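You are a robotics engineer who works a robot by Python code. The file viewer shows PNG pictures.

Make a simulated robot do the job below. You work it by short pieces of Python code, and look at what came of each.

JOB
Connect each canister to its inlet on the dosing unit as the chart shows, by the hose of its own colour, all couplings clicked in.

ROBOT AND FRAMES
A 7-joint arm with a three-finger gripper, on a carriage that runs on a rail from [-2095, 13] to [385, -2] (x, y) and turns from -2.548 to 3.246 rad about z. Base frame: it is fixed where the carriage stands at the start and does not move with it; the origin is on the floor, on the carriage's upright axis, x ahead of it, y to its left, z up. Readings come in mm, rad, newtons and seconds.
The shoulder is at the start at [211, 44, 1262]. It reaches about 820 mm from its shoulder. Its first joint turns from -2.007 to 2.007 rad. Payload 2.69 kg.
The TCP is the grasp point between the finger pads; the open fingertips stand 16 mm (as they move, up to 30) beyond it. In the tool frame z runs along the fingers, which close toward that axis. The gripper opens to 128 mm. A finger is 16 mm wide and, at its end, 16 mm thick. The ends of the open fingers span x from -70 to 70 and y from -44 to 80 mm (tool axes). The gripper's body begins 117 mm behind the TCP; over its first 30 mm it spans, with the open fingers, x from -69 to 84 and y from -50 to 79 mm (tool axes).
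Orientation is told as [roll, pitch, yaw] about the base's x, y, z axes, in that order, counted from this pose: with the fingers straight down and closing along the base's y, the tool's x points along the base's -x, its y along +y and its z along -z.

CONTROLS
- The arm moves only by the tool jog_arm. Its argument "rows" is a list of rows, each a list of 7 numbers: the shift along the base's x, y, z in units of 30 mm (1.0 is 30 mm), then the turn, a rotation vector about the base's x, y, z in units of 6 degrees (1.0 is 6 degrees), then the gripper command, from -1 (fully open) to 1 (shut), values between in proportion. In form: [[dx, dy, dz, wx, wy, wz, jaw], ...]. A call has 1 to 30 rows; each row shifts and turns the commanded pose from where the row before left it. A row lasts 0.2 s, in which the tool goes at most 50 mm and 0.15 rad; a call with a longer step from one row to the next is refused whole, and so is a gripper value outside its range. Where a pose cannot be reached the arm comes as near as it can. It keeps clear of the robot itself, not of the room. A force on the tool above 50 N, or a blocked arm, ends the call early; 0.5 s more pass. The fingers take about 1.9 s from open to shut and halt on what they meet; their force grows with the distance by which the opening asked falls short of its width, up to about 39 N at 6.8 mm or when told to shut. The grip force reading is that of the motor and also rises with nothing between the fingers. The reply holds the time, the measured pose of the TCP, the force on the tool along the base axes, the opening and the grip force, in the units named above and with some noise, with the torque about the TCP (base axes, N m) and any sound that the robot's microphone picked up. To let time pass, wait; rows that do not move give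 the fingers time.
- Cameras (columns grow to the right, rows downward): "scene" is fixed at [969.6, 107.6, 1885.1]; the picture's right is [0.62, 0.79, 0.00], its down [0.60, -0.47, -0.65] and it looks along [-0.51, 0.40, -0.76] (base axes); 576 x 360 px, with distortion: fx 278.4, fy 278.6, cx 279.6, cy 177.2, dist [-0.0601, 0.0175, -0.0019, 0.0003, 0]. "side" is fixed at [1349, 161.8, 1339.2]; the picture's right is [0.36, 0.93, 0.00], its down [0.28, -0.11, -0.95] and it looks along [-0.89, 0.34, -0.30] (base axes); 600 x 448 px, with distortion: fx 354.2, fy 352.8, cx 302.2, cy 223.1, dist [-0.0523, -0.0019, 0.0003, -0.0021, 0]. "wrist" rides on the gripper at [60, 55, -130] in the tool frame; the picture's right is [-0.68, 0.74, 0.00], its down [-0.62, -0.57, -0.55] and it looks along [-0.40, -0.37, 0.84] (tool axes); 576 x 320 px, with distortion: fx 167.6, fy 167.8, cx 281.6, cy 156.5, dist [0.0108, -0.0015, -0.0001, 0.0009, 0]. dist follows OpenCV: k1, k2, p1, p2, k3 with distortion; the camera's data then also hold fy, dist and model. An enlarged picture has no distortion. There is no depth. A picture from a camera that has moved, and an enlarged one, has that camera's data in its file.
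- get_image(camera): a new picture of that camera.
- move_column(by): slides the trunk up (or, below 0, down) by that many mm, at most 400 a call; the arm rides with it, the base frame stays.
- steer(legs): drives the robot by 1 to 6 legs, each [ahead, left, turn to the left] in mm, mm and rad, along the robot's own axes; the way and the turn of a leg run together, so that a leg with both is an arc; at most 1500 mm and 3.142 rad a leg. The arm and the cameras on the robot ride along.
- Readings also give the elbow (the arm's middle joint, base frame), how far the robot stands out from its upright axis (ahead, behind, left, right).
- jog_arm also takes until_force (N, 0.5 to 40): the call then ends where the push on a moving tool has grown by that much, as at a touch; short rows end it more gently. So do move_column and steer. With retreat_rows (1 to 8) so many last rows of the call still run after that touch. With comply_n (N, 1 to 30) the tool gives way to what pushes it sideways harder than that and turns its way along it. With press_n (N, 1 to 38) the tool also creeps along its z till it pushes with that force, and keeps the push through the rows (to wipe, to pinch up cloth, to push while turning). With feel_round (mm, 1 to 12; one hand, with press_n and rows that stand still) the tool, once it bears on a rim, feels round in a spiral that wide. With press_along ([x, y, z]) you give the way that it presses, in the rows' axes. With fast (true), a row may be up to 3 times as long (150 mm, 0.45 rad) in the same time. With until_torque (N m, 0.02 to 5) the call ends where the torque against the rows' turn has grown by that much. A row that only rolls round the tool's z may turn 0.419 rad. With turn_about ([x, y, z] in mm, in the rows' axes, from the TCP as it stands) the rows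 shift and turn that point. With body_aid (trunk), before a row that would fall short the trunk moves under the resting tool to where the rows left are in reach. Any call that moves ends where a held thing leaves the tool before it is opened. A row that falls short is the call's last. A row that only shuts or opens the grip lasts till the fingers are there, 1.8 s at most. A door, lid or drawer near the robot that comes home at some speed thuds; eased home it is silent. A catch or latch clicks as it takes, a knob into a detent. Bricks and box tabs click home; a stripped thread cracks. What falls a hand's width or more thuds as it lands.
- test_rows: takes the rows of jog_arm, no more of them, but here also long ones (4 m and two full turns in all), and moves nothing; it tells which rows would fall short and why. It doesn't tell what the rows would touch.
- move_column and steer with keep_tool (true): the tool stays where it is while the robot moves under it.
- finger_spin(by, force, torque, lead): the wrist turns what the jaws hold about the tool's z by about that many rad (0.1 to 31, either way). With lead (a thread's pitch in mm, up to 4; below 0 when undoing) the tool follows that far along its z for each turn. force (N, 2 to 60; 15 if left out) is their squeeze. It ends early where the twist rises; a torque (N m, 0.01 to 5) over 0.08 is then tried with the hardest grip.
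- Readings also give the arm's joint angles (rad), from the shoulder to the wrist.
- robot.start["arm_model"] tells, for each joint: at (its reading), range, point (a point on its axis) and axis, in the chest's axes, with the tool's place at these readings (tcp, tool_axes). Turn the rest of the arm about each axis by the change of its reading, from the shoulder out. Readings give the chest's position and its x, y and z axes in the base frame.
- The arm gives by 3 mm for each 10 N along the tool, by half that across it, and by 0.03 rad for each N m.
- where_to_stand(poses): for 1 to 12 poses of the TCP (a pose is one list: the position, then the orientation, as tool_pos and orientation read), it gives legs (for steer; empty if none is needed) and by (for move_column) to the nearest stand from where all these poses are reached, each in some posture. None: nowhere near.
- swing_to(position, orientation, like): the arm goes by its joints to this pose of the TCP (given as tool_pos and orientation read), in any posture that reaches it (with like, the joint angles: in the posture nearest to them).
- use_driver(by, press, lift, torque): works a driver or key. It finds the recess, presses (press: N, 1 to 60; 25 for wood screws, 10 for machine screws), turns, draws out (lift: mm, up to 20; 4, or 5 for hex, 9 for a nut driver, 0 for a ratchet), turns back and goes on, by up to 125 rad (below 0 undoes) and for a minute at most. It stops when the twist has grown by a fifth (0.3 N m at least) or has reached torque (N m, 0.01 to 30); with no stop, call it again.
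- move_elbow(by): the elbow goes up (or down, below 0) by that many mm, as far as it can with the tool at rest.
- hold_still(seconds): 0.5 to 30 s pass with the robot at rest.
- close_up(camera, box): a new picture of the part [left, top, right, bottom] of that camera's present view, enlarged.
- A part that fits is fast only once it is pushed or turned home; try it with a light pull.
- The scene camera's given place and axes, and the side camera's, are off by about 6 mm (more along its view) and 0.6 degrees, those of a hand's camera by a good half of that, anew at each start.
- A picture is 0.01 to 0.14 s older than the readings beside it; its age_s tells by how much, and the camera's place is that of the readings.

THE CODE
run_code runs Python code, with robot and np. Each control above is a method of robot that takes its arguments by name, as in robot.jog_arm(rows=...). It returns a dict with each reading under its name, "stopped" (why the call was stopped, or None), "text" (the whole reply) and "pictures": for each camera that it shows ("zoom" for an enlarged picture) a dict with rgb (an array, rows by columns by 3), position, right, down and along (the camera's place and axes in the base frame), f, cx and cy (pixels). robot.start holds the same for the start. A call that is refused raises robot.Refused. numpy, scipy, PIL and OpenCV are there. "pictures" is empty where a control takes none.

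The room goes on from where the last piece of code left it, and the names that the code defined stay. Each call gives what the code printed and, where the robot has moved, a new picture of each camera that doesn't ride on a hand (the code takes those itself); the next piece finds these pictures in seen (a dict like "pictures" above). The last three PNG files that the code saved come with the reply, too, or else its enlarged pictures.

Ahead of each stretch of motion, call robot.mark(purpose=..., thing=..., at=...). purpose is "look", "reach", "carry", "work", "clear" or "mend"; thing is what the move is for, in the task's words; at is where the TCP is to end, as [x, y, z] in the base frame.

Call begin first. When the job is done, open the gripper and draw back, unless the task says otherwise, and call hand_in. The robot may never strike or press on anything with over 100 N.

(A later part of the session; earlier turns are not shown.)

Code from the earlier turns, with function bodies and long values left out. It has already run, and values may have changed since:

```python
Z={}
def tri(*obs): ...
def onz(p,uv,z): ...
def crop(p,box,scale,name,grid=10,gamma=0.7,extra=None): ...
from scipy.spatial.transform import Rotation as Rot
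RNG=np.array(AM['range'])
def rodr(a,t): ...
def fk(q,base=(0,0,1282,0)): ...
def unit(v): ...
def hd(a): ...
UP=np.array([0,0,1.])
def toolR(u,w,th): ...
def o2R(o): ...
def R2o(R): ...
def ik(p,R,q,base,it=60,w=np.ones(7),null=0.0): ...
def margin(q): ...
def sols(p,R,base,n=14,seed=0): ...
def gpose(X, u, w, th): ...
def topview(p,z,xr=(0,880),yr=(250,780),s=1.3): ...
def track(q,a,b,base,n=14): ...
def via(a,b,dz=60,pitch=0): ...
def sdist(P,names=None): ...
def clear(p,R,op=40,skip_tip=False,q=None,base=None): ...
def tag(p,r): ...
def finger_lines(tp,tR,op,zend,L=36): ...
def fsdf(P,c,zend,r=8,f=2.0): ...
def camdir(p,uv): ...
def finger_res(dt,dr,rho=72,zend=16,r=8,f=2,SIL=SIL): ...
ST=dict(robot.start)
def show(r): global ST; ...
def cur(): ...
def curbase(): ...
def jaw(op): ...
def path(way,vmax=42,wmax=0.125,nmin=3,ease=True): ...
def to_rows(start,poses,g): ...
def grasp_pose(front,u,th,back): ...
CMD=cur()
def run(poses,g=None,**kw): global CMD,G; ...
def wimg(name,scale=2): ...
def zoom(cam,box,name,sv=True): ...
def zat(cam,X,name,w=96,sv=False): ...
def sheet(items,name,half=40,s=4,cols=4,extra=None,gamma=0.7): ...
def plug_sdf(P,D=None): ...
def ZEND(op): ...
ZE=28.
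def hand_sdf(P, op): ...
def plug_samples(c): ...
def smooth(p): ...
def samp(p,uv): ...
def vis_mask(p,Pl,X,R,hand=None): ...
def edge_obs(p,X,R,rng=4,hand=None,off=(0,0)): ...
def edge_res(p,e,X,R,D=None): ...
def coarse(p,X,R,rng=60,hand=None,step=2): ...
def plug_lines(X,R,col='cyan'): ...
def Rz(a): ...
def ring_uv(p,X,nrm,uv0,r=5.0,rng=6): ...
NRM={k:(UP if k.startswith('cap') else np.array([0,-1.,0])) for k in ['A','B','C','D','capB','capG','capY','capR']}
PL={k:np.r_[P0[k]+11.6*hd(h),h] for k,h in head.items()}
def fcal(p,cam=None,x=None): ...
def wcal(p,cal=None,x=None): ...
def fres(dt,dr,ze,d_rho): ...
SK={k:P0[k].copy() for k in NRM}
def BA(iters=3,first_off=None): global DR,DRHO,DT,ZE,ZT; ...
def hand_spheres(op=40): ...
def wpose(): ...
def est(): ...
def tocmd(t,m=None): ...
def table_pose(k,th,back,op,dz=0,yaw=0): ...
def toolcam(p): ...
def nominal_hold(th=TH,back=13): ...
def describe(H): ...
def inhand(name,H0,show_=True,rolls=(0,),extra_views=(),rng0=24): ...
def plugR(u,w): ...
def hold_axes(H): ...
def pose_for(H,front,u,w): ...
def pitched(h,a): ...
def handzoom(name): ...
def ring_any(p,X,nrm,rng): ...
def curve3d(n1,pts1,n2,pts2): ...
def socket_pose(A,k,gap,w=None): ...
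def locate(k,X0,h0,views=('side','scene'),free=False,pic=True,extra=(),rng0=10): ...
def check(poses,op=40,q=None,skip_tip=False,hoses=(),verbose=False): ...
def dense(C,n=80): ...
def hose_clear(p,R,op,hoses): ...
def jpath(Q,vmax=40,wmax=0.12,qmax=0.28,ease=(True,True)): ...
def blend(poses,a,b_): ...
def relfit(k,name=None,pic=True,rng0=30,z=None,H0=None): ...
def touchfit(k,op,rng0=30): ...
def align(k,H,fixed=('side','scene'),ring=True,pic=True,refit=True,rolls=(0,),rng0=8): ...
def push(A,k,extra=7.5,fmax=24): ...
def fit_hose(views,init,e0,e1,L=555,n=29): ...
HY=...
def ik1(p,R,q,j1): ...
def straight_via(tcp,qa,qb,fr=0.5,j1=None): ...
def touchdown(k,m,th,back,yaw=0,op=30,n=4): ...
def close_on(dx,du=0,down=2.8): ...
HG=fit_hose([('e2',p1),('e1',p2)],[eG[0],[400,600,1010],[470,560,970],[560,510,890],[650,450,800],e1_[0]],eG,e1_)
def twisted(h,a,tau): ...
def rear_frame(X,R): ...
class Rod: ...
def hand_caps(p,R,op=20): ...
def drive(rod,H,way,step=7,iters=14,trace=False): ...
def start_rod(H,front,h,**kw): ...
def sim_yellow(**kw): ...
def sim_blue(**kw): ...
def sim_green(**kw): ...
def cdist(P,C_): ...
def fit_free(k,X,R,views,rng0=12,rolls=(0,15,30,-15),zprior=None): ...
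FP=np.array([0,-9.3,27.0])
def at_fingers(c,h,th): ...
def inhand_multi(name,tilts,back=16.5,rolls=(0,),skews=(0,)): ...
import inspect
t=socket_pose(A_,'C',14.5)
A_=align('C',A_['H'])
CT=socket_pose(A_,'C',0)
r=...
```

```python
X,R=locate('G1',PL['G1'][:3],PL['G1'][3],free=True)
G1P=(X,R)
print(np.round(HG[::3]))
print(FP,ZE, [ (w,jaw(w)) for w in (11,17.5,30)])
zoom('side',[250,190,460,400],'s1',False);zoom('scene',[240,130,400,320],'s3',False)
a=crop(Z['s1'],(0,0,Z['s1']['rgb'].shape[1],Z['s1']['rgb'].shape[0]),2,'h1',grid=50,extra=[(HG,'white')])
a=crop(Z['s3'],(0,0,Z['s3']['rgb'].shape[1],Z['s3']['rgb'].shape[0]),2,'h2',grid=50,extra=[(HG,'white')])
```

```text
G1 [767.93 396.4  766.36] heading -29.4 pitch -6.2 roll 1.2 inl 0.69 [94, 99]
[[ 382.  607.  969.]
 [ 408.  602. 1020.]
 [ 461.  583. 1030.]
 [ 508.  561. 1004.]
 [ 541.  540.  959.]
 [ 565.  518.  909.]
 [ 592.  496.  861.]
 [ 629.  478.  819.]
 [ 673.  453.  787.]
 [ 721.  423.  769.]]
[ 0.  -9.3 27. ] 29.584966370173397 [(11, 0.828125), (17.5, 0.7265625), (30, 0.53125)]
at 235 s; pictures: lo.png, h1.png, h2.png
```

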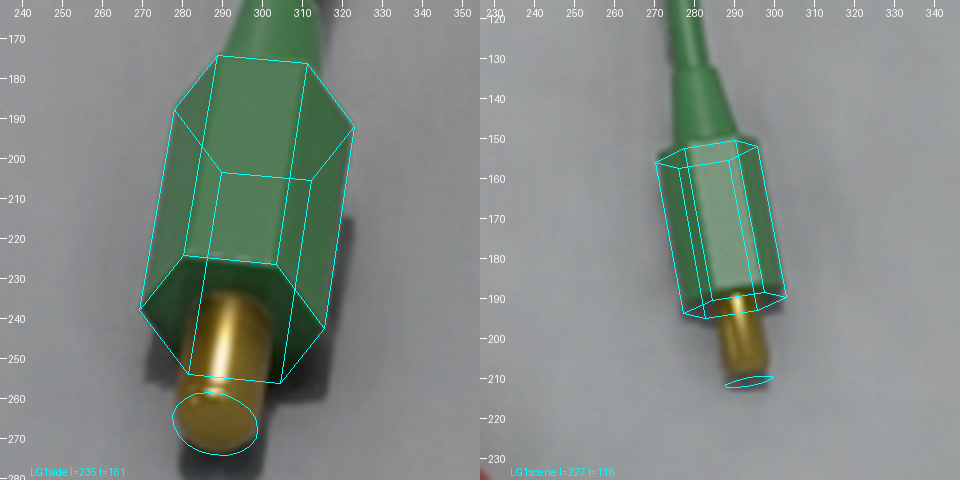

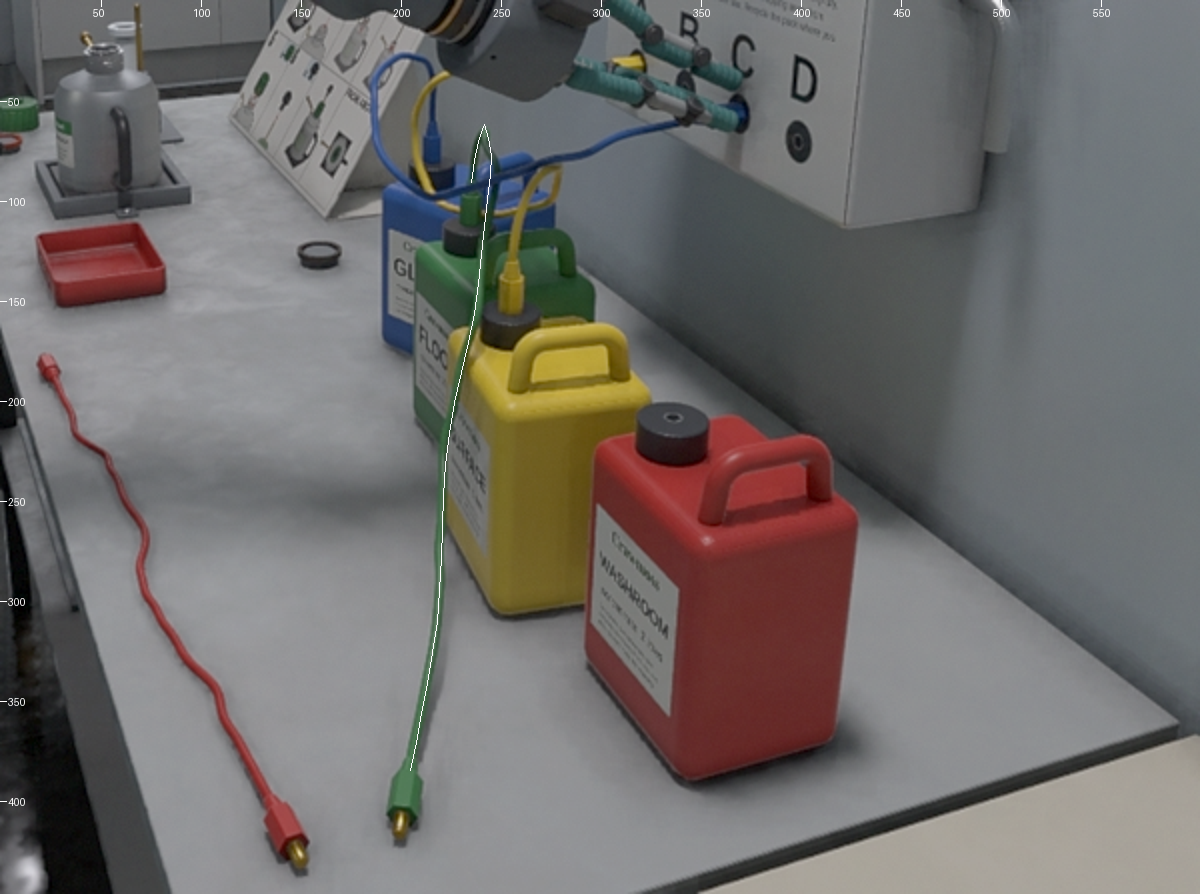

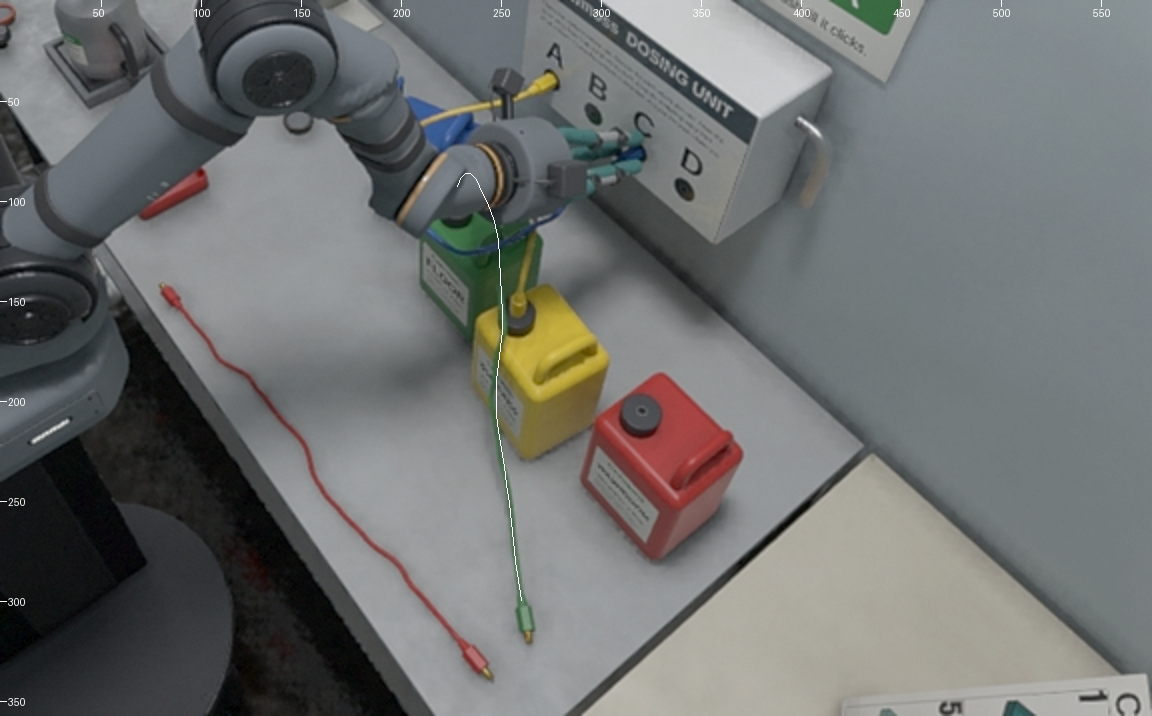

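```python
HGd=dense(np.vstack([HG,G1P[0]-G1P[1][:,0]*35]),200)
b=curbase()
for th in (42,50,56,60,63):
    for yaw in (0,6,10,14,18,22):
        op=30 if yaw<12 else 34
        t=table_pose('G1',th,16,op,yaw=yaw)
        q,e=ik(*t,[-0.89,-0.51,1.61,1.44,1.99,-1.26,1.82],b,null=0.1)
        S,nm=hand_spheres(op);P=S[:,:3]@t[1].T+t[0];d=sdist(P)
        print(th,yaw,'cY %.0f cG %.0f tab %.0f'%tuple((d[k]-S[:,3])[[n not in('tip','kn') for n in nm]].min() for k in ('cY','cG','table')),'hose %.1f'%hose_clear(*t,op,[HGd]),'e %.1f'%e,q.round(2),clear(*t,op,True,q,b)[0])
```

```text
42 0 cY 9 cG 90 tab 77 hose 9.2 e 0.0 [-1.09 -0.05  1.42  1.38  2.24 -0.96  1.35] (-5, 'capY', 'wr')
42 6 cY 17 cG 93 tab 77 hose 9.2 e 0.0 [-1.03 -0.12  1.39  1.5   2.07 -0.89  1.44] (8, 'capY', 'wr')
42 10 cY 25 cG 98 tab 77 hose 8.0 e 0.0 [-0.98 -0.2   1.37  1.57  1.96 -0.87  1.5 ] (19, 'capY', 'wr')
42 14 cY 32 cG 105 tab 77 hose 8.3 e 0.0 [-0.91 -0.29  1.36  1.63  1.86 -0.85  1.57] (31, 'capY', 'wr')
42 18 cY 39 cG 113 tab 77 hose 7.1 e 0.0 [-0.83 -0.4   1.35  1.68  1.77 -0.84  1.63] (39, 'cY', 'body')
42 22 cY 46 cG 122 tab 77 hose 5.9 e 0.0 [-0.75 -0.51  1.34  1.72  1.69 -0.84  1.68] (46, 'cY', 'body')
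50 0 cY -11 cG 48 tab 65 hose -31.0 e 0.0 [-1.14 -0.05  1.53  1.25  2.28 -1.14  1.44] (-33, 'capY', 'wr')
50 6 cY 1 cG 54 tab 65 hose -14.5 e 0.0 [-1.07 -0.15  1.49  1.4   2.12 -1.07  1.54] (-12, 'capY', 'wr')
50 10 cY 11 cG 61 tab 65 hose -0.3 e 0.0 [-1.02 -0.23  1.47  1.49  2.01 -1.04  1.61] (3, 'capY', 'wr')
50 14 cY 23 cG 71 tab 65 hose 6.2 e 0.0 [-0.95 -0.33  1.45  1.56  1.92 -1.02  1.68] (18, 'capY', 'wr')
50 18 cY 34 cG 82 tab 65 hose 5.8 e 0.0 [-0.87 -0.44  1.44  1.62  1.84 -1.02  1.74] (34, 'cY', 'body')
50 22 cY 44 cG 95 tab 65 hose 4.3 e 0.0 [-0.78 -0.55  1.44  1.67  1.77 -1.02  1.79] (44, 'cY', 'body')
56 0 cY -33 cG 20 tab 55 hose -47.5 e 0.0 [-1.18 -0.04  1.63  1.12  2.32 -1.28  1.49] (-43, 'capY', 'wr')
56 6 cY -21 cG 27 tab 55 hose -22.1 e 0.0 [-1.11 -0.14  1.58  1.3   2.16 -1.2   1.59] (-21, 'cY', 'wr')
56 10 cY -8 cG 37 tab 55 hose -8.9 e 0.0 [-1.05 -0.23  1.56  1.4   2.07 -1.17  1.67] (-8, 'cY', 'wr')
56 14 cY 8 cG 50 tab 56 hose 1.6 e 0.0 [-0.98 -0.33  1.54  1.48  1.98 -1.15  1.74] (8, 'cY', 'wr')
56 18 cY 24 cG 65 tab 56 hose 3.6 e 0.0 [-0.9  -0.44  1.53  1.55  1.9  -1.15  1.8 ] (24, 'cY', 'wr')
56 22 cY 30 cG 80 tab 56 hose 2.1 e 0.0 [-0.82 -0.56  1.52  1.6   1.83 -1.14  1.86] (30, 'cY', 'cam')
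60 0 cY -51 cG 4 tab 49 hose -37.0 e 0.0 [-1.21 -0.03  1.71  1.01  2.35 -1.38  1.51] (-51, 'cY', 'wr')
60 6 cY -33 cG 14 tab 49 hose -24.7 e 0.0 [-1.14 -0.13  1.65  1.21  2.2  -1.3   1.62] (-33, 'cY', 'wr')
60 10 cY -16 cG 26 tab 49 hose -16.6 e 0.0 [-1.08 -0.22  1.62  1.32  2.1  -1.26  1.69] (-16, 'cY', 'wr')
60 14 cY 1 cG 41 tab 49 hose -5.0 e 0.0 [-1.01 -0.32  1.6   1.41  2.02 -1.24  1.77] (1, 'cY', 'wr')
60 18 cY 19 cG 57 tab 49 hose 2.0 e 0.0 [-0.93 -0.44  1.59  1.49  1.95 -1.23  1.84] (19, 'cY', 'wr')
60 22 cY 22 cG 74 tab 49 hose 0.9 e 0.0 [-0.85 -0.56  1.58  1.55  1.88 -1.23  1.9 ] (22, 'cY', 'cam')
63 0 cY -64 cG -5 tab 41 hose -36.5 e 0.0 [-1.24 -0.01  1.77  0.91  2.38 -1.46  1.51] (-64, 'cY', 'wr')
63 6 cY -37 cG 6 tab 41 hose -30.4 e 0.0 [-1.17 -0.12  1.7   1.14  2.22 -1.37  1.63] (-37, 'cY', 'wr')
63 10 cY -19 cG 20 tab 41 hose -20.6 e 0.0 [-1.11 -0.21  1.67  1.26  2.13 -1.33  1.71] (-19, 'cY', 'wr')
63 14 cY -1 cG 36 tab 42 hose -8.9 e 0.0 [-1.04 -0.31  1.65  1.36  2.05 -1.31  1.79] (-1, 'cY', 'wr')
63 18 cY 15 cG 53 tab 42 hose -0.6 e 0.0 [-0.96 -0.43  1.64  1.44  1.98 -1.3   1.86] (15, 'cY', 'cam')
63 22 cY 17 cG 71 tab 42 hose -0.7 e 0.0 [-0.87 -0.55  1.63  1.5   1.92 -1.3   1.92] (17, 'cY', 'cam')
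at 235 s; pictures: none, as the robot has not moved
```

```python
print(RNG.round(2))
qn=np.array(ST['joint angles']);b=curbase()
tg=table_pose('G1',62,17,34,yaw=20)
Hn=nominal_hold(68,17)
tD=pose_for(Hn,SK['D']+NRM['D']*20,-NRM['D'],UP)
for nm,t in (('G1',tg),('D',tD)):
    print(nm,t[0].round())
    for q in sols(*t,b,n=24): print('  ',q.round(2),margin(q).min().round(2),fk(q,b)[2][3].round())
# direct cartesian tracking
ret=(CMD[0]-CMD[1][:,2]*45+UP*8,CMD[1])
pre=(tg[0]+UP*22-hd(-9.5)*8,tg[1])
mid=at_fingers([690,520,1080],30,62)
mid2=at_fingers([735,410,930],-9,62)
ps=path([CMD,ret,mid,mid2,pre]);q=qn.copy()
for p,R in ps:
    q,e=ik(p,R,q,b,it=30);print(p.round(),q.round(2),round(e,1))
```

```text
[[-1.95  1.95]
 [-2.36  2.36]
 [-0.31  2.71]
 [ 0.03  2.57]
 [-2.86  2.86]
 [-2.86  2.86]
 [-3.    3.  ]]
G1 [735. 408. 790.]
   [-0.78 -0.67  1.62  1.43 -1.84  1.28 -2.03] 0.97 [ 484.  393. 1150.]
   [-0.84 -0.59  1.62  1.46  1.98 -1.28  1.85] 0.88 [ 484.  399. 1151.]
D [ 580.  696. 1063.]
   [-0.3  -1.04  0.91  1.68 -0.14 -0.76  1.96] 0.89 [ 544.  288. 1348.]
   [-0.71 -0.52  0.82  1.93 -0.18 -0.96  2.  ] 0.64 [ 537.  322. 1370.]
   [-1.34  0.39  0.81  1.96  2.1   1.05 -1.58] 0.61 [ 510.  341. 1372.]
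   [-1.24  0.25  0.8   1.98 -0.41 -1.05  2.1 ] 0.58 [ 516.  341. 1374.]
   [ 0.49 -1.86  1.4   0.52  1.3   0.21  0.1 ] 0.49 [ 534.  210. 1215.]
   [-0.85 -0.31  0.81  1.97  2.38  1.01 -1.66] 0.49 [ 533.  331. 1374.]
   [ 0.51 -1.88  1.47  0.36 -2.14 -0.26 -2.51] 0.32 [ 532.  206. 1194.]
   [-0.44 -0.87  0.87  1.78  2.56  0.84 -1.61] 0.3 [ 543.  301. 1358.]
[ 508.  705. 1073.] [-1.29  0.08  0.7   2.11  2.51  0.97 -1.7 ] 0.0
[ 507.  681. 1090.] [-1.28  0.08  0.61  2.22  2.48  1.   -1.71] 0.0
[ 517.  641. 1095.] [-1.27  0.11  0.53  2.39  2.5   1.09 -1.78] 0.0
[ 543.  611. 1097.] [-1.28  0.15  0.47  2.49  2.59  1.12 -1.82] 0.0
[ 570.  590. 1099.] [-1.29  0.2   0.44  2.54  2.7   1.12 -1.84] 0.0
[ 595.  573. 1100.] [-1.32  0.24  0.42  2.55  2.83  1.1  -1.86] 0.0
[ 617.  559. 1100.] [-1.51  0.53  0.43  2.5   2.86  1.04 -1.85] 3.5
[ 637.  545. 1101.] [-1.85  0.99  0.49  2.33  2.86  0.89 -1.8 ] 26.3
[ 654.  532. 1101.] [-1.95  1.15  0.52  2.23  2.86  0.82 -1.85] 73.7
[ 667.  519. 1101.] [-1.95  1.15  0.54  2.22  2.86  0.83 -1.95] 144.1
[ 676.  505. 1100.] [-1.95  1.13  0.55  2.23  2.86  0.88 -2.04] 218.2
[ 684.  489. 1093.] [-1.95  1.09  0.57  2.27  2.86  0.98 -2.08] 289.3
[ 691.  471. 1076.] [-1.95  1.05  0.62  2.32  2.86  1.09 -2.06] 354.6
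[ 698.  452. 1052.] [-1.95  1.    0.68  2.35  2.86  1.19 -2.01] 415.1
[ 705.  432. 1017.] [-1.95  0.95  0.77  2.37  2.86  1.27 -1.93] 471.9
[712. 418. 979.] [-1.95  0.92  0.87  2.36  2.86  1.31 -1.83] 516.6
[717. 412. 938.] [-1.95  0.9   1.    2.31  2.86  1.34 -1.76] 544.4
[722. 410. 896.] [-1.95  0.89  1.13  2.22  2.86  1.36 -1.72] 546.6
[725. 409. 855.] [-1.95  0.89  1.27  2.11  2.86  1.38 -1.7 ] 538.5
[726. 409. 825.] [-1.95  0.89  1.38  2.02  2.86  1.38 -1.69] 533.6
[727. 409. 812.] [-1.95  0.9   1.42  1.97  2.86  1.39 -1.69] 532.6
at 235 s; pictures: none, as the robot has not moved
```

```python
qn=np.array(ST['joint angles']);b=curbase()
tg=table_pose('G1',62,17,34,yaw=20)
pre=(tg[0]+UP*24-hd(-9.5)*10,tg[1])
ret=(CMD[0]-CMD[1][:,2]*48+UP*10,CMD[1])
qret,e=ik(*ret,qn,b)
qpre,e=ik(*pre,[-0.95,-0.43,1.6,1.5,1.98,-1.28,1.85],b);print(qpre,e)
ab=(pre[0]+UP*130-hd(-9.5)*8+[0,-10,0],pre[1])
qab,e=ik(*ab,qpre,b);print(qab,e)
HBr=dense(np.array([[511,720,1044],[510,680,1032],[500,630,1015],[480,585,1005],[430,555,1000],[360,550,1010],[290,580,1040],[245,620,1040],[229,640,970]],float),80)
for via,fr,j1 in (([650,560,1150],0.5,-1.15),([670,520,1150],0.5,-1.1),([690,500,1130],0.55,-1.1),([640,520,1170],0.5,-1.15)):
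    qv=straight_via(np.array(via,float),qret,qab,fr,j1)
    ps,Q=jpath([qn,qret,qv,qab,qpre])
    print(via,qv.round(2),len(ps))
    print('   ',[clear(p,R,34,False,q,b)[0][0] for (p,R),q in zip(ps,Q)])
    print('   ',[round(hose_clear(p,R,34,[HGd,HBr,HY])) for p,R in ps])
for (p,R),q in zip(ps,Q): print(p.round(),R[:,2].round(2),R[:,1].round(2),q.round(2))
```

```text
[-0.94 -0.48  1.53  1.6   1.94 -1.27  1.91] 0.005881447477740635
[-0.92 -0.53  1.08  2.    2.   -1.28  1.85] 2.1903891626726523e-05
[650, 560, 1150] [-1.15  0.11  0.19  2.14  2.24  0.    0.07] 29
    [9, 34, 45, 48, 55, 64, 74, 85, 97, 111, 123, 136, 150, 160, 152, 141, 132, 127, 122, 118, 116, 111, 99, 76, 65, 47, 22, 15, 11]
    [7, 8, 32, 55, 65, 71, 77, 81, 84, 92, 101, 109, 119, 129, 128, 124, 119, 118, 119, 123, 116, 110, 103, 86, 74, 56, 33, 19, 13]
[670, 520, 1150] [-1.1   0.13  0.12  2.22  2.24  0.    0.07] 29
    [9, 35, 45, 50, 62, 74, 88, 102, 118, 134, 149, 165, 170, 168, 164, 158, 152, 145, 141, 138, 135, 127, 109, 81, 65, 47, 21, 15, 11]
    [7, 7, 32, 55, 70, 80, 87, 93, 99, 110, 116, 117, 121, 129, 130, 133, 130, 134, 139, 133, 127, 121, 111, 91, 74, 55, 32, 19, 13]
[690, 500, 1130] [-1.1   0.19  0.16  2.23  2.22  0.    0.25] 30
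    [9, 35, 45, 52, 63, 74, 87, 100, 115, 129, 142, 157, 157, 156, 157, 159, 157, 148, 141, 141, 142, 140, 127, 109, 83, 66, 48, 21, 15, 11]
    [7, 7, 32, 53, 67, 74, 81, 88, 96, 106, 113, 119, 123, 131, 141, 149, 150, 146, 141, 143, 141, 129, 121, 112, 94, 74, 55, 32, 19, 13]
[640, 520, 1170] [-1.15  0.14  0.02  2.28  2.24  0.    0.07] 29
    [9, 35, 45, 50, 63, 77, 91, 106, 122, 138, 153, 169, 180, 178, 168, 159, 151, 142, 139, 138, 135, 130, 112, 82, 65, 48, 22, 15, 11]
    [7, 7, 32, 58, 79, 89, 97, 103, 107, 108, 113, 121, 123, 125, 128, 126, 131, 131, 129, 129, 129, 122, 113, 92, 74, 55, 32, 19, 13]
[ 506.  708. 1069.] [ 0.05  0.91 -0.42] [0.02 0.42 0.91] [-1.29  0.07  0.71  2.1   2.51  0.96 -1.7 ]
[ 504.  682. 1077.] [ 0.05  0.9  -0.43] [0.03 0.43 0.9 ] [-1.28  0.08  0.64  2.21  2.49  1.   -1.71]
[ 511.  673. 1112.] [ 0.06  0.92 -0.39] [0.01 0.39 0.92] [-1.27  0.09  0.54  2.26  2.46  1.   -1.7 ]
[ 521.  668. 1150.] [ 0.06  0.93 -0.36] [0.05 0.35 0.93] [-1.25  0.1   0.44  2.27  2.43  0.94 -1.59]
[ 531.  656. 1176.] [ 0.08  0.93 -0.37] [0.17 0.35 0.92] [-1.23  0.11  0.33  2.27  2.4   0.82 -1.36]
[ 541.  642. 1188.] [ 0.1   0.91 -0.4 ] [0.28 0.36 0.89] [-1.22  0.12  0.25  2.28  2.37  0.71 -1.16]
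[ 551.  629. 1193.] [ 0.13  0.89 -0.43] [0.38 0.36 0.85] [-1.21  0.12  0.2   2.28  2.35  0.6  -0.97]
[ 562.  615. 1194.] [ 0.16  0.87 -0.47] [0.48 0.35 0.81] [-1.2   0.13  0.15  2.28  2.34  0.51 -0.8 ]
[ 574.  600. 1194.] [ 0.2   0.84 -0.51] [0.57 0.32 0.76] [-1.19  0.13  0.11  2.28  2.32  0.41 -0.63]
[ 587.  584. 1191.] [ 0.24  0.8  -0.54] [0.65 0.28 0.71] [-1.19  0.13  0.08  2.28  2.3   0.32 -0.47]
[ 601.  568. 1187.] [ 0.28  0.76 -0.58] [0.72 0.23 0.66] [-1.18  0.14  0.05  2.28  2.28  0.23 -0.31]
[ 616.  550. 1182.] [ 0.33  0.72 -0.61] [0.77 0.17 0.61] [-1.17  0.14  0.03  2.28  2.27  0.14 -0.16]
[ 631.  532. 1175.] [ 0.37  0.67 -0.65] [0.81 0.1  0.57] [-1.16  0.14  0.02  2.28  2.25  0.05 -0.01]
[ 646.  512. 1165.] [ 0.41  0.6  -0.68] [0.84 0.03 0.54] [-1.14  0.14  0.02  2.28  2.23 -0.04  0.13]
[ 658.  494. 1150.] [ 0.44  0.53 -0.72] [ 0.86 -0.03  0.5 ] [-1.13  0.12  0.04  2.28  2.21 -0.13  0.27]
[ 668.  475. 1131.] [ 0.47  0.44 -0.77] [ 0.87 -0.09  0.48] [-1.11  0.08  0.08  2.27  2.2  -0.24  0.42]
[ 676.  458. 1110.] [ 0.49  0.34 -0.8 ] [ 0.87 -0.15  0.47] [-1.09  0.04  0.13  2.26  2.18 -0.35  0.58]
[ 684.  440. 1090.] [ 0.52  0.24 -0.82] [ 0.85 -0.2   0.49] [-1.07 -0.02  0.2   2.25  2.16 -0.47  0.75]
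[ 691.  424. 1070.] [ 0.56  0.13 -0.82] [ 0.82 -0.23  0.52] [-1.05 -0.09  0.28  2.23  2.14 -0.6   0.92]
[ 699.  410. 1053.] [ 0.61  0.02 -0.79] [ 0.77 -0.25  0.58] [-1.02 -0.17  0.38  2.21  2.12 -0.74  1.1 ]
[ 706.  401. 1037.] [ 0.67 -0.06 -0.74] [ 0.71 -0.25  0.66] [-0.99 -0.26  0.49  2.18  2.1  -0.88  1.29]
[ 713.  398. 1022.] [ 0.74 -0.12 -0.66] [ 0.63 -0.22  0.74] [-0.97 -0.35  0.62  2.15  2.08 -1.02  1.47]
[ 717.  400. 1004.] [ 0.8  -0.14 -0.58] [ 0.55 -0.18  0.82] [-0.94 -0.44  0.77  2.11  2.05 -1.15  1.65]
[718. 404. 972.] [ 0.86 -0.14 -0.49] [ 0.48 -0.12  0.87] [-0.92 -0.52  0.96  2.04  2.02 -1.26  1.81]
[717. 399. 932.] [ 0.87 -0.15 -0.47] [ 0.46 -0.06  0.88] [-0.92 -0.53  1.12  1.98  2.   -1.28  1.86]
[718. 401. 893.] [ 0.87 -0.15 -0.47] [ 0.46 -0.05  0.88] [-0.92 -0.53  1.25  1.88  1.98 -1.28  1.89]
[721. 408. 854.] [ 0.87 -0.14 -0.47] [ 0.46 -0.06  0.88] [-0.93 -0.51  1.39  1.74  1.96 -1.28  1.9 ]
[723. 410. 826.] [ 0.87 -0.14 -0.47] [ 0.46 -0.07  0.88] [-0.94 -0.49  1.48  1.64  1.95 -1.28  1.91]
[725. 409. 814.] [ 0.87 -0.14 -0.47] [ 0.46 -0.08  0.88] [-0.94 -0.48  1.53  1.6   1.94 -1.27  1.91]
at 235 s; pictures: none, as the robot has not moved
```

```python
qv=straight_via(np.array([655,535,1125.]),qret,qab,0.5,-1.13)
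ps,Q=jpath([qn,qret,qv,qab,qpre],ease=(True,True))
p0=fk(qn,b)[:2];print('model start offset',p0[0]-CMD[0],Rot.from_matrix(p0[1]@CMD[1].T).as_rotvec())
ps=blend(ps,CMD,pre)
print(len(ps));print([clear(p,R,34,False,q,b)[0][0] for (p,R),q in zip(ps,Q)]);print([round(hose_clear(p,R,34,[HGd,HBr,HY])) for p,R in ps])
print([p.round().tolist() for p,R in ps[:5]], CMD[0])
rows=to_rows(CMD,ps,jaw(30));print(np.round(rows[:4],2))
print(robot.test_rows(rows=rows[:30])['text'])
```

```text
model start offset [-2.58  4.34 -1.42] [-0.   -0.    0.01]
29
[9, 34, 45, 51, 61, 71, 83, 96, 110, 126, 140, 141, 140, 139, 135, 130, 125, 120, 122, 121, 122, 117, 104, 80, 65, 47, 21, 15, 11]
[7, 8, 32, 53, 62, 65, 70, 73, 78, 85, 93, 93, 101, 105, 109, 110, 114, 122, 123, 121, 119, 115, 108, 90, 74, 55, 32, 19, 13]
[[506.0, 709.0, 1070.0], [504.0, 683.0, 1078.0], [512.0, 673.0, 1112.0], [526.0, 667.0, 1143.0], [536.0, 657.0, 1153.0]] [ 509.24  715.93 1064.9 ]
[[-0.1  -0.23  0.15 -0.04 -0.03  0.04  0.53]
 [-0.07 -0.86  0.29 -0.11  0.09 -0.04  0.53]
 [ 0.27 -0.33  1.11  0.39 -0.13 -0.02  0.53]
 [ 0.45 -0.2   1.06  0.15  0.67 -0.37  0.53]]
every row is in reach
at 237 s; pictures: scene, side
```

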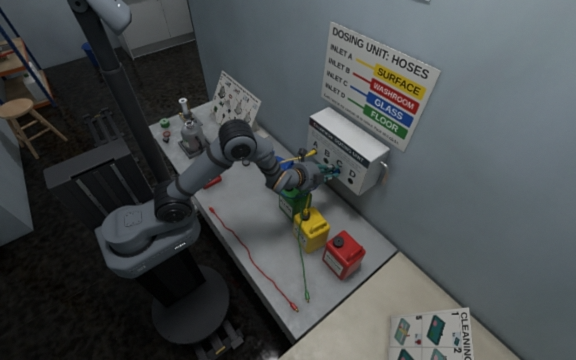

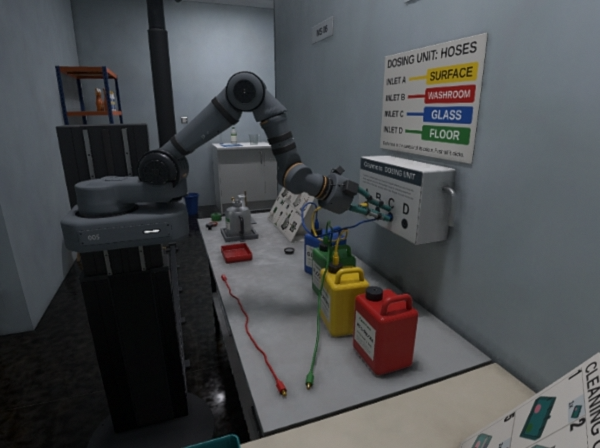

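```python
robot.mark(purpose='clear',thing='blue hose coupling in inlet C',at=[float(v) for v in ret[0]])
c0=CMD
r=run([c0],jaw(30))
r=run(path([c0,ret],vmax=24,nmin=3))
qn=np.array(ST['joint angles']);b=curbase()
qv=straight_via(np.array([655,535,1125.]),qn,qab,0.5,-1.13)
ps,Q=jpath([qn,qv,qab,qpre],ease=(True,True))
p0=fk(qn,b)[:2];d0=CMD[0]-p0[0];dr=Rot.from_matrix(CMD[1]@p0[1].T).as_rotvec()
ps=[(p+d0*max(0,1-(i+1)/6),Rot.from_rotvec(dr*max(0,1-(i+1)/6)).as_matrix()@R) for i,(p,R) in enumerate(ps)]
ps=blend(ps,CMD,pre)
cl=[clear(p,R,34,False,q,b)[0][0] for (p,R),q in zip(ps,Q)];hc=[round(hose_clear(p,R,34,[HGd,HBr,HY])) for p,R in ps];print(cl,hc)
tr=robot.test_rows(rows=to_rows(CMD,ps,jaw(34))[:30])['text'];print(len(ps),tr)
if tr.startswith('every') and min(cl)>8 and len(ps)<=30:
    robot.mark(purpose='reach',thing='free coupling of the green hose',at=[float(v) for v in tg[0]])
    r=run(ps,jaw(34))
    wimg('w') if False else None
    zoom('wrist',[180,60,396,180],'wg',True)
```

```text
t 238.4 stop None pos [509.1, 718.3, 1064.9] ori [1.142, -0.005, -0.054] F [0.7, -0.9, -1.7] T [-0.01, -0.01, 0.0] w 30.0 gf 0.0
   q [-1.299, 0.072, 0.749, 2.04, 2.524, 0.942, -1.688] chest [278.4, -2.0, 1202.6] ['mean force: [-0.28, 0.13, -0.22]', "joints allow a turn about the tool's z of: [4.712, -1.396]"]
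   off cmd [-0.14  2.37 -0.  ] [-3.43 -3.96  1.21]
t 239.7 stop None pos [508.3, 671.4, 1093.5] ori [1.142, -0.005, -0.054] F [0.1, 0.1, 0.2] T [0.01, -0.01, 0.02] w 30.0 gf 0.1
   q [-1.278, 0.087, 0.581, 2.255, 2.478, 1.002, -1.716] chest [278.5, -2.3, 1202.6] ["joints allow a turn about the tool's z of: [4.712, -1.396]"]
   off cmd [ 1.49 -0.88 -1.22] [-3.43 -3.96  1.21]
[46, 50, 59, 70, 82, 96, 110, 126, 141, 142, 139, 138, 133, 129, 123, 119, 121, 120, 122, 116, 103, 79, 65, 46, 21, 15, 11] [28, 44, 60, 70, 74, 80, 83, 88, 97, 95, 101, 104, 110, 109, 114, 124, 122, 120, 118, 114, 107, 89, 74, 54, 32, 19, 13]
27 every row is in reach
t 245.6 stop None pos [725.4, 409.3, 812.7] ori [1.08, 0.0, -1.735] F [0.0, 0.3, -0.1] T [0.02, 0.02, 0.02] w 34.1 gf 0.1
   q [-1.599, 0.489, 1.531, 1.583, 1.639, -1.264, 1.892] chest [278.8, -3.1, 1199.6] ["joints allow a turn about the tool's z of: [1.222, -4.887]"]
   off cmd [ 0.38 -0.12 -0.82] [ 0.34  2.08 -0.02]
at 246 s; pictures: scene, side, wg.png
```

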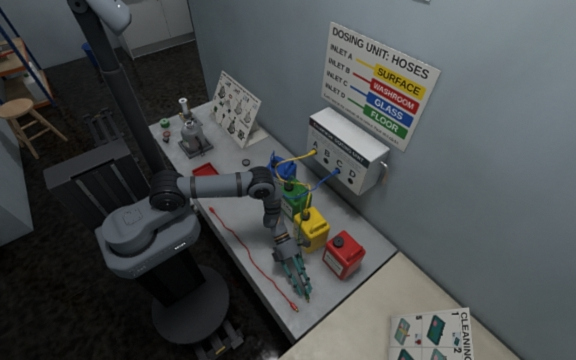

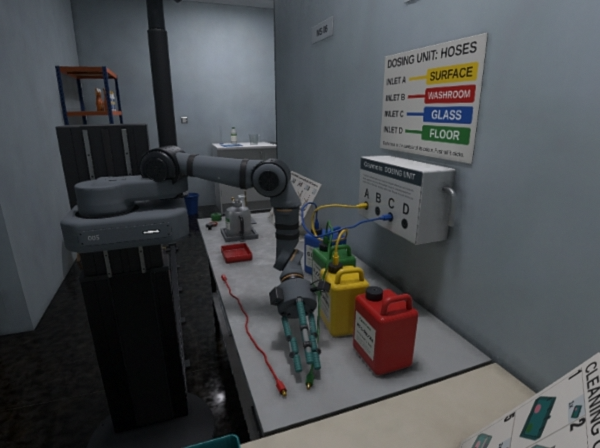

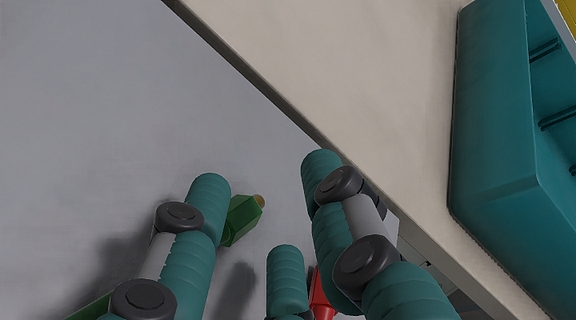

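```python
X,R=G1P
V=[zat('wrist',X-10*R[:,0],'gw',w=100),zat('side',X-10*R[:,0],'gs',w=100),zat('scene',X-10*R[:,0],'gc',w=96)]
X2,R2,sh=fit_free('G1',X,R,V,rolls=(0,))
m=(V[0]['tp']-sh,V[0]['tR'])
print('tool (fixed-camera frame)',m[0],'read',cur()[0])
describe(((X2-m[0])@m[1],m[1].T@R2))
zoom('side',[250,240,400,400],'s1');zoom('scene',[250,200,370,320],'s2')
```

```text
G1 [768.94 395.91 767.  ] heading -29.6 pitch -8.0 roll 0.9 hand-camera shift [ 0.1   5.68 -1.33] inl 158 244
tool (fixed-camera frame) [727.84 406.04 812.04] read [725.4 409.3 812.7]
hold: front [ -3.23 -19.85  58.45] tilt 70.3 skew -19.9 roll 3.8 ahead of fingers 35.4 axis at fingers [  8.83 -31.05]
at 246 s; pictures: lo.png, s1.png, s2.png
```

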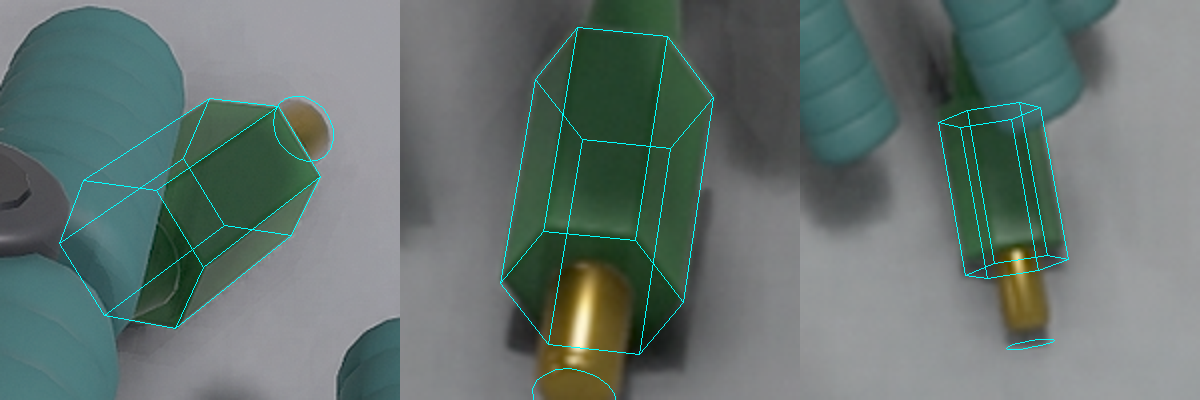

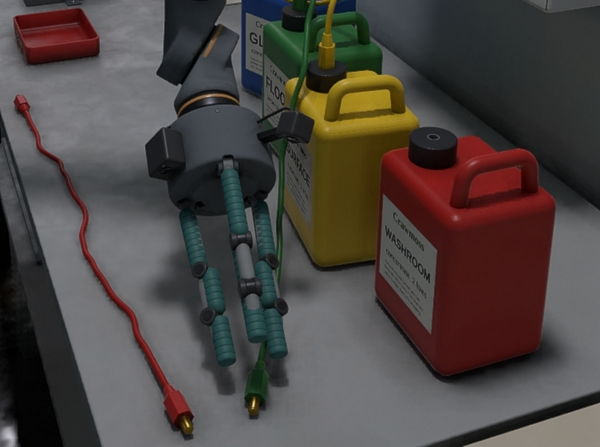

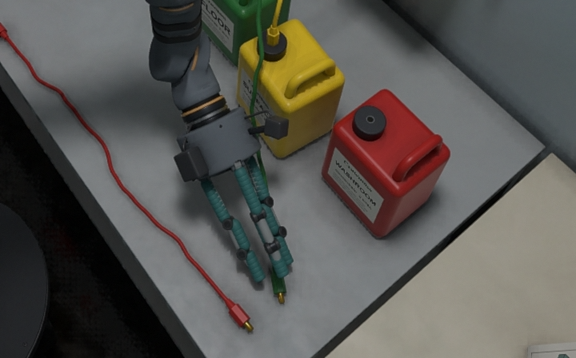

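```python
G1P=(X2,R2)
t=table_pose('G1',62,17.5,34,yaw=19)
print(clear(*t,34,True),hose_clear(*t,34,[HGd]))
r=touchdown('G1',m,62,17.5,yaw=19,op=34)
X,R=G1P
V=[zat('wrist',X-10*R[:,0],'gw',w=100),zat('side',X-10*R[:,0],'gs',w=100),zat('scene',X-10*R[:,0],'gc',w=96)]
X2,R2,sh=fit_free('G1',X,R,V,rolls=(0,))
m=(V[0]['tp']-sh,V[0]['tR'])
print('tool (fixed-camera frame)',m[0],'read',cur()[0],'aim',t[0])
describe(((X2-m[0])@m[1],m[1].T@R2))
zoom('wrist',[222,105,330,165],'tw')
```

```text
[(17, 'cY', 'cam'), (30, 'hY', 'cam'), (33, 'capY', 'wr')] 1.2476126258104152
t 247.6 stop stopped in row 7: the force on the tool changed by as much as was asked; the commanded pose now lies on the row's line, as far along as the tool got pos [732.6, 413.0, 792.2] ori [1.079, -0.003, -1.751] F [-0.1, -0.4, 0.9] T [0.03, 0.0, 0.02] w 34.1 gf 0.1
   q [-1.571, 0.463, 1.607, 1.466, 1.669, -1.248, 1.84] chest [278.7, -3.1, 1199.6] ["joints allow a turn about the tool's z of: [1.222, -4.887]", "stopped in row 7: the force on the tool changed by as much as was asked; the commanded pose now lies on the row's line, as far along as the tool got"]
   off cmd [-0.13  1.68  6.6 ] [-1.79  5.51  3.21]
G1 [767.98 396.35 766.1 ] heading -29.1 pitch -8.0 roll -0.0 hand-camera shift [ 2.09  6.21 -0.52] inl 167 267
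tool (fixed-camera frame) [732.8  409.28 791.79] read [732.6 413.  792.2] aim [735.55 407.94 789.52]
hold: front [-6.46 -5.19 44.67] tilt 70.2 skew -18.6 roll 2.7 ahead of fingers 19.7 axis at fingers [ -0.17 -11.52]
at 248 s; pictures: scene, side, lo.png, tw.png
```

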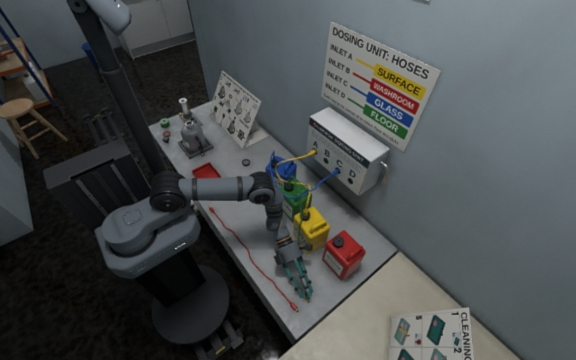

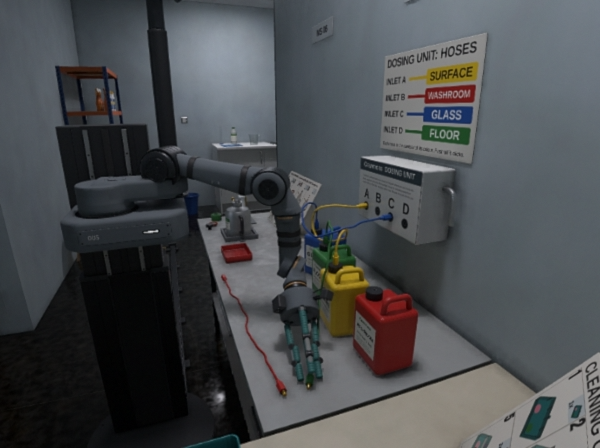

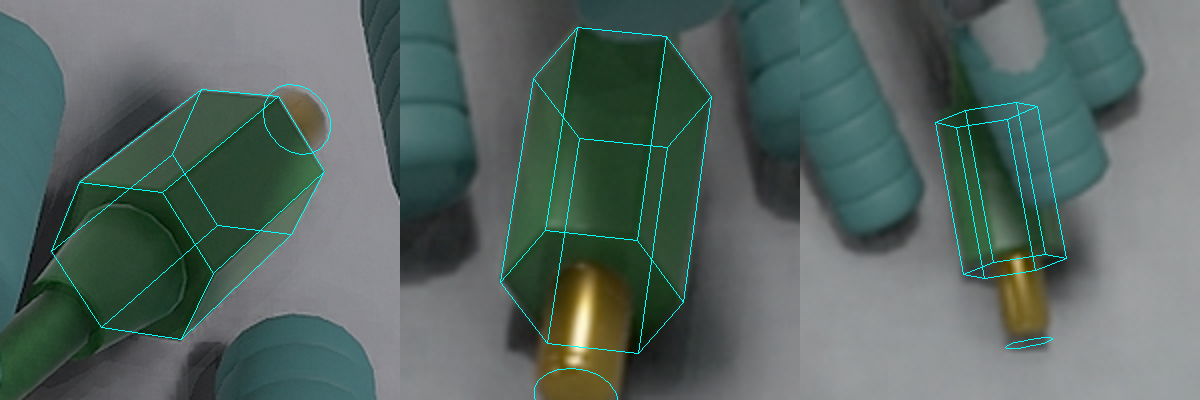

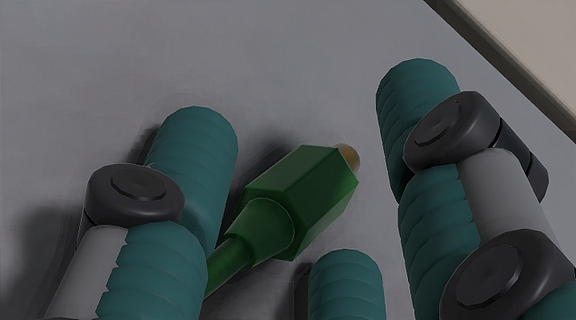

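```python
r=close_on(-1.3,3.6,2.0)
zoom('wrist',[222,105,330,165],'hg',False)
H0=((X2-m[0])@m[1]-[-1.3,0.5,4],m[1].T@R2)
H=inhand('hg',H0,rolls=(0,-10,10,-20,20,30))
zat('side',X2-10*R2[:,0],'gs',w=100,sv=True)
```

```text
t 248.4 stop None pos [734.9, 408.5, 790.4] ori [1.079, -0.003, -1.751] F [1.0, -0.4, -0.2] T [-0.02, 0.01, -0.02] w 19.4 gf 20.8
   q [-1.564, 0.464, 1.614, 1.463, 1.658, -1.248, 1.843] chest [278.5, -3.0, 1199.6] ["joints allow a turn about the tool's z of: [1.222, -4.887]"]
   off cmd [-1.01 -2.57  0.2 ] [0. 0. 0.]
inliers 17 of 29 sd [0.48 0.38 1.15 0.63 1.05 1.83]
hold: front [ -5.76 -11.37  60.9 ] tilt 68.0 skew -8.4 roll -30.5 ahead of fingers 36.9 axis at fingers [ -0.4  -25.07]
at 250 s; pictures: scene, side, s1.png, gs.png
```

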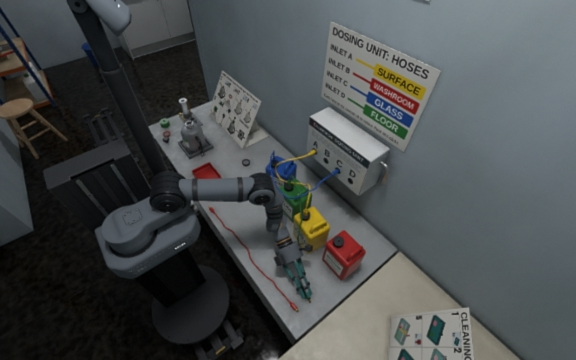

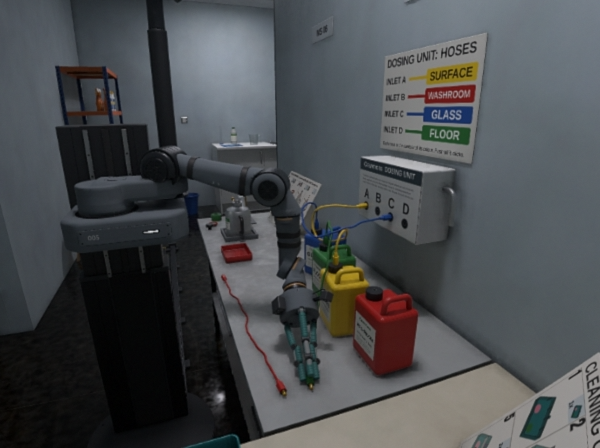

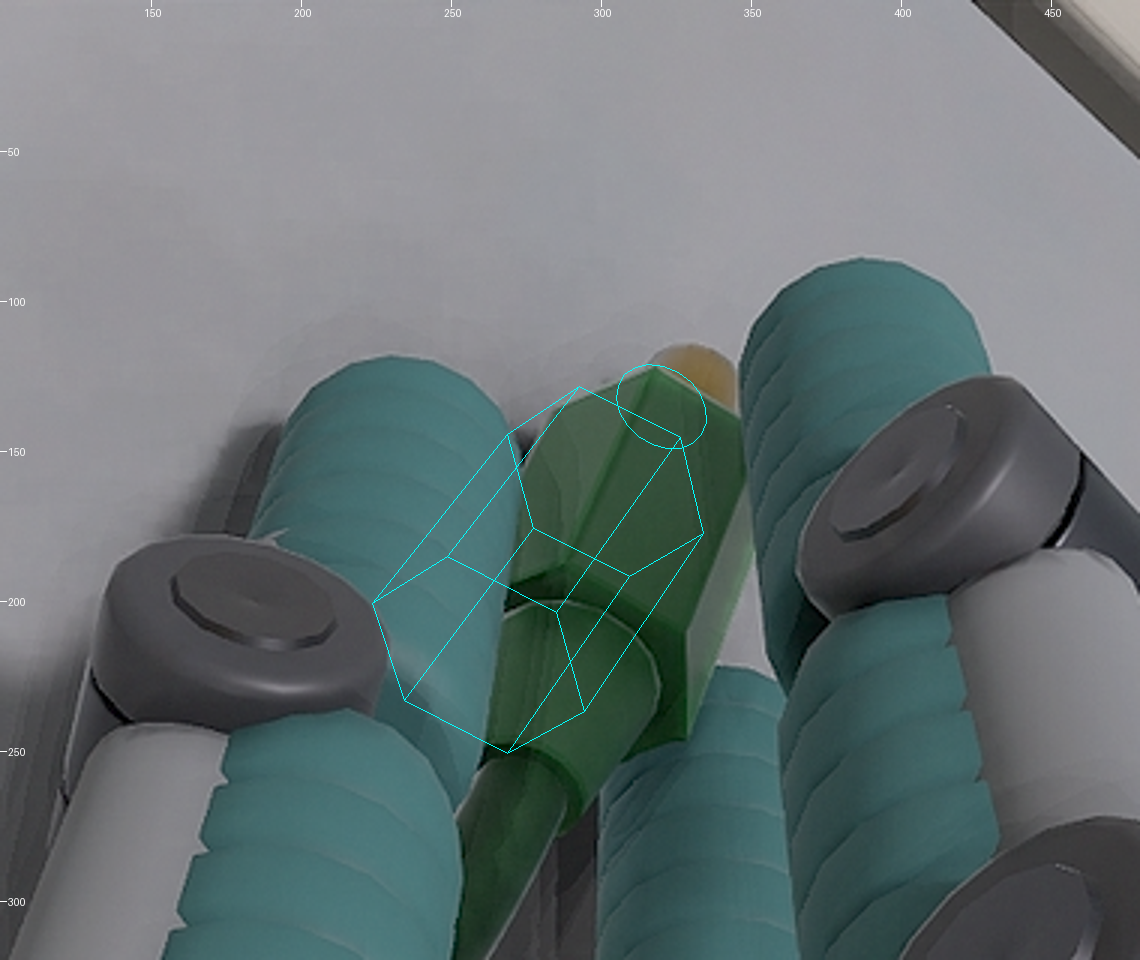

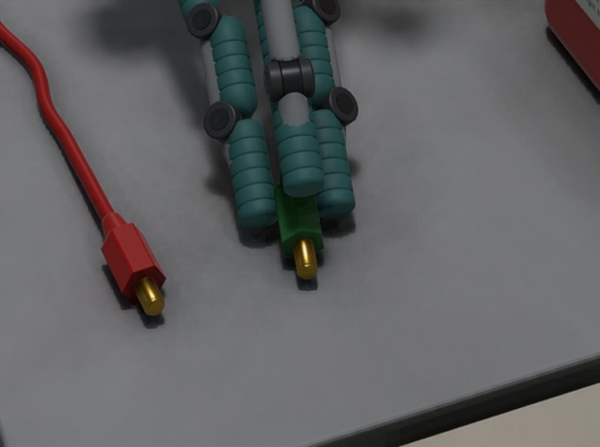

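```python
zoom('wrist',[222,105,330,165],'hg',False)
H=inhand('hg',nominal_hold(70,17),rolls=(0,-10,10,-20,20,30))
print(robot.get_image(camera='wrist').get('finger_force'), ST['finger_force'])
```

```text
inliers 39 of 49 sd [0.18 0.19 0.5  0.33 0.38 0.61]
hold: front [-0.8  -1.12 41.02] tilt 74.5 skew -2.6 roll 41.2 ahead of fingers 14.5 axis at fingers [-0.14 -4.98]
None 20.8
at 254 s; pictures: s1.png
```

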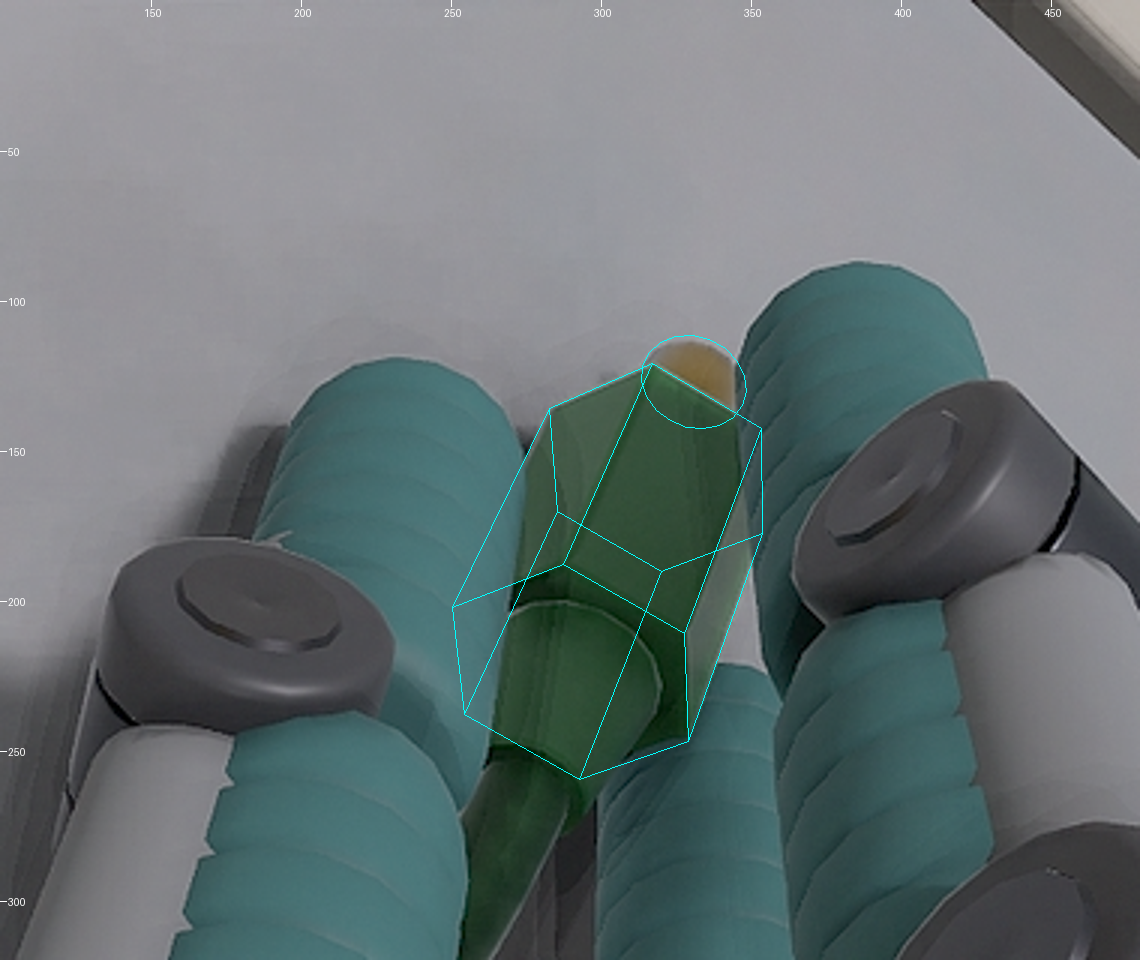

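```python
r=show(robot.hold_still(seconds=0.5))
zoom('wrist',[222,105,330,165],'hg2',False)
H=inhand('hg2',H,rolls=(0,),rng0=4)
Xw=cur()[0]+cur()[1]@H[0]
zoom('side',[290,355,330,395],'gs');zat('scene',Xw,'gc',w=60,sv=True)
```

```text
t 257.0 stop None pos [734.9, 408.7, 790.4] ori [1.079, -0.003, -1.751] F [0.2, 0.0, -0.9] T [0.01, 0.01, 0.0] w 18.9 gf 29.8
   q [-1.564, 0.464, 1.613, 1.463, 1.658, -1.248, 1.843] chest [278.7, -3.0, 1199.6] ['mean force: [-0.32, 0.15, -0.09]']
inliers 36 of 46 sd [0.18 0.19 0.5  0.33 0.37 0.61]
hold: front [-0.79 -1.09 40.98] tilt 74.5 skew -2.6 roll 40.8 ahead of fingers 14.4 axis at fingers [-0.14 -4.95]
at 258 s; pictures: scene, side, s1.png, gs.png, gc.png
```

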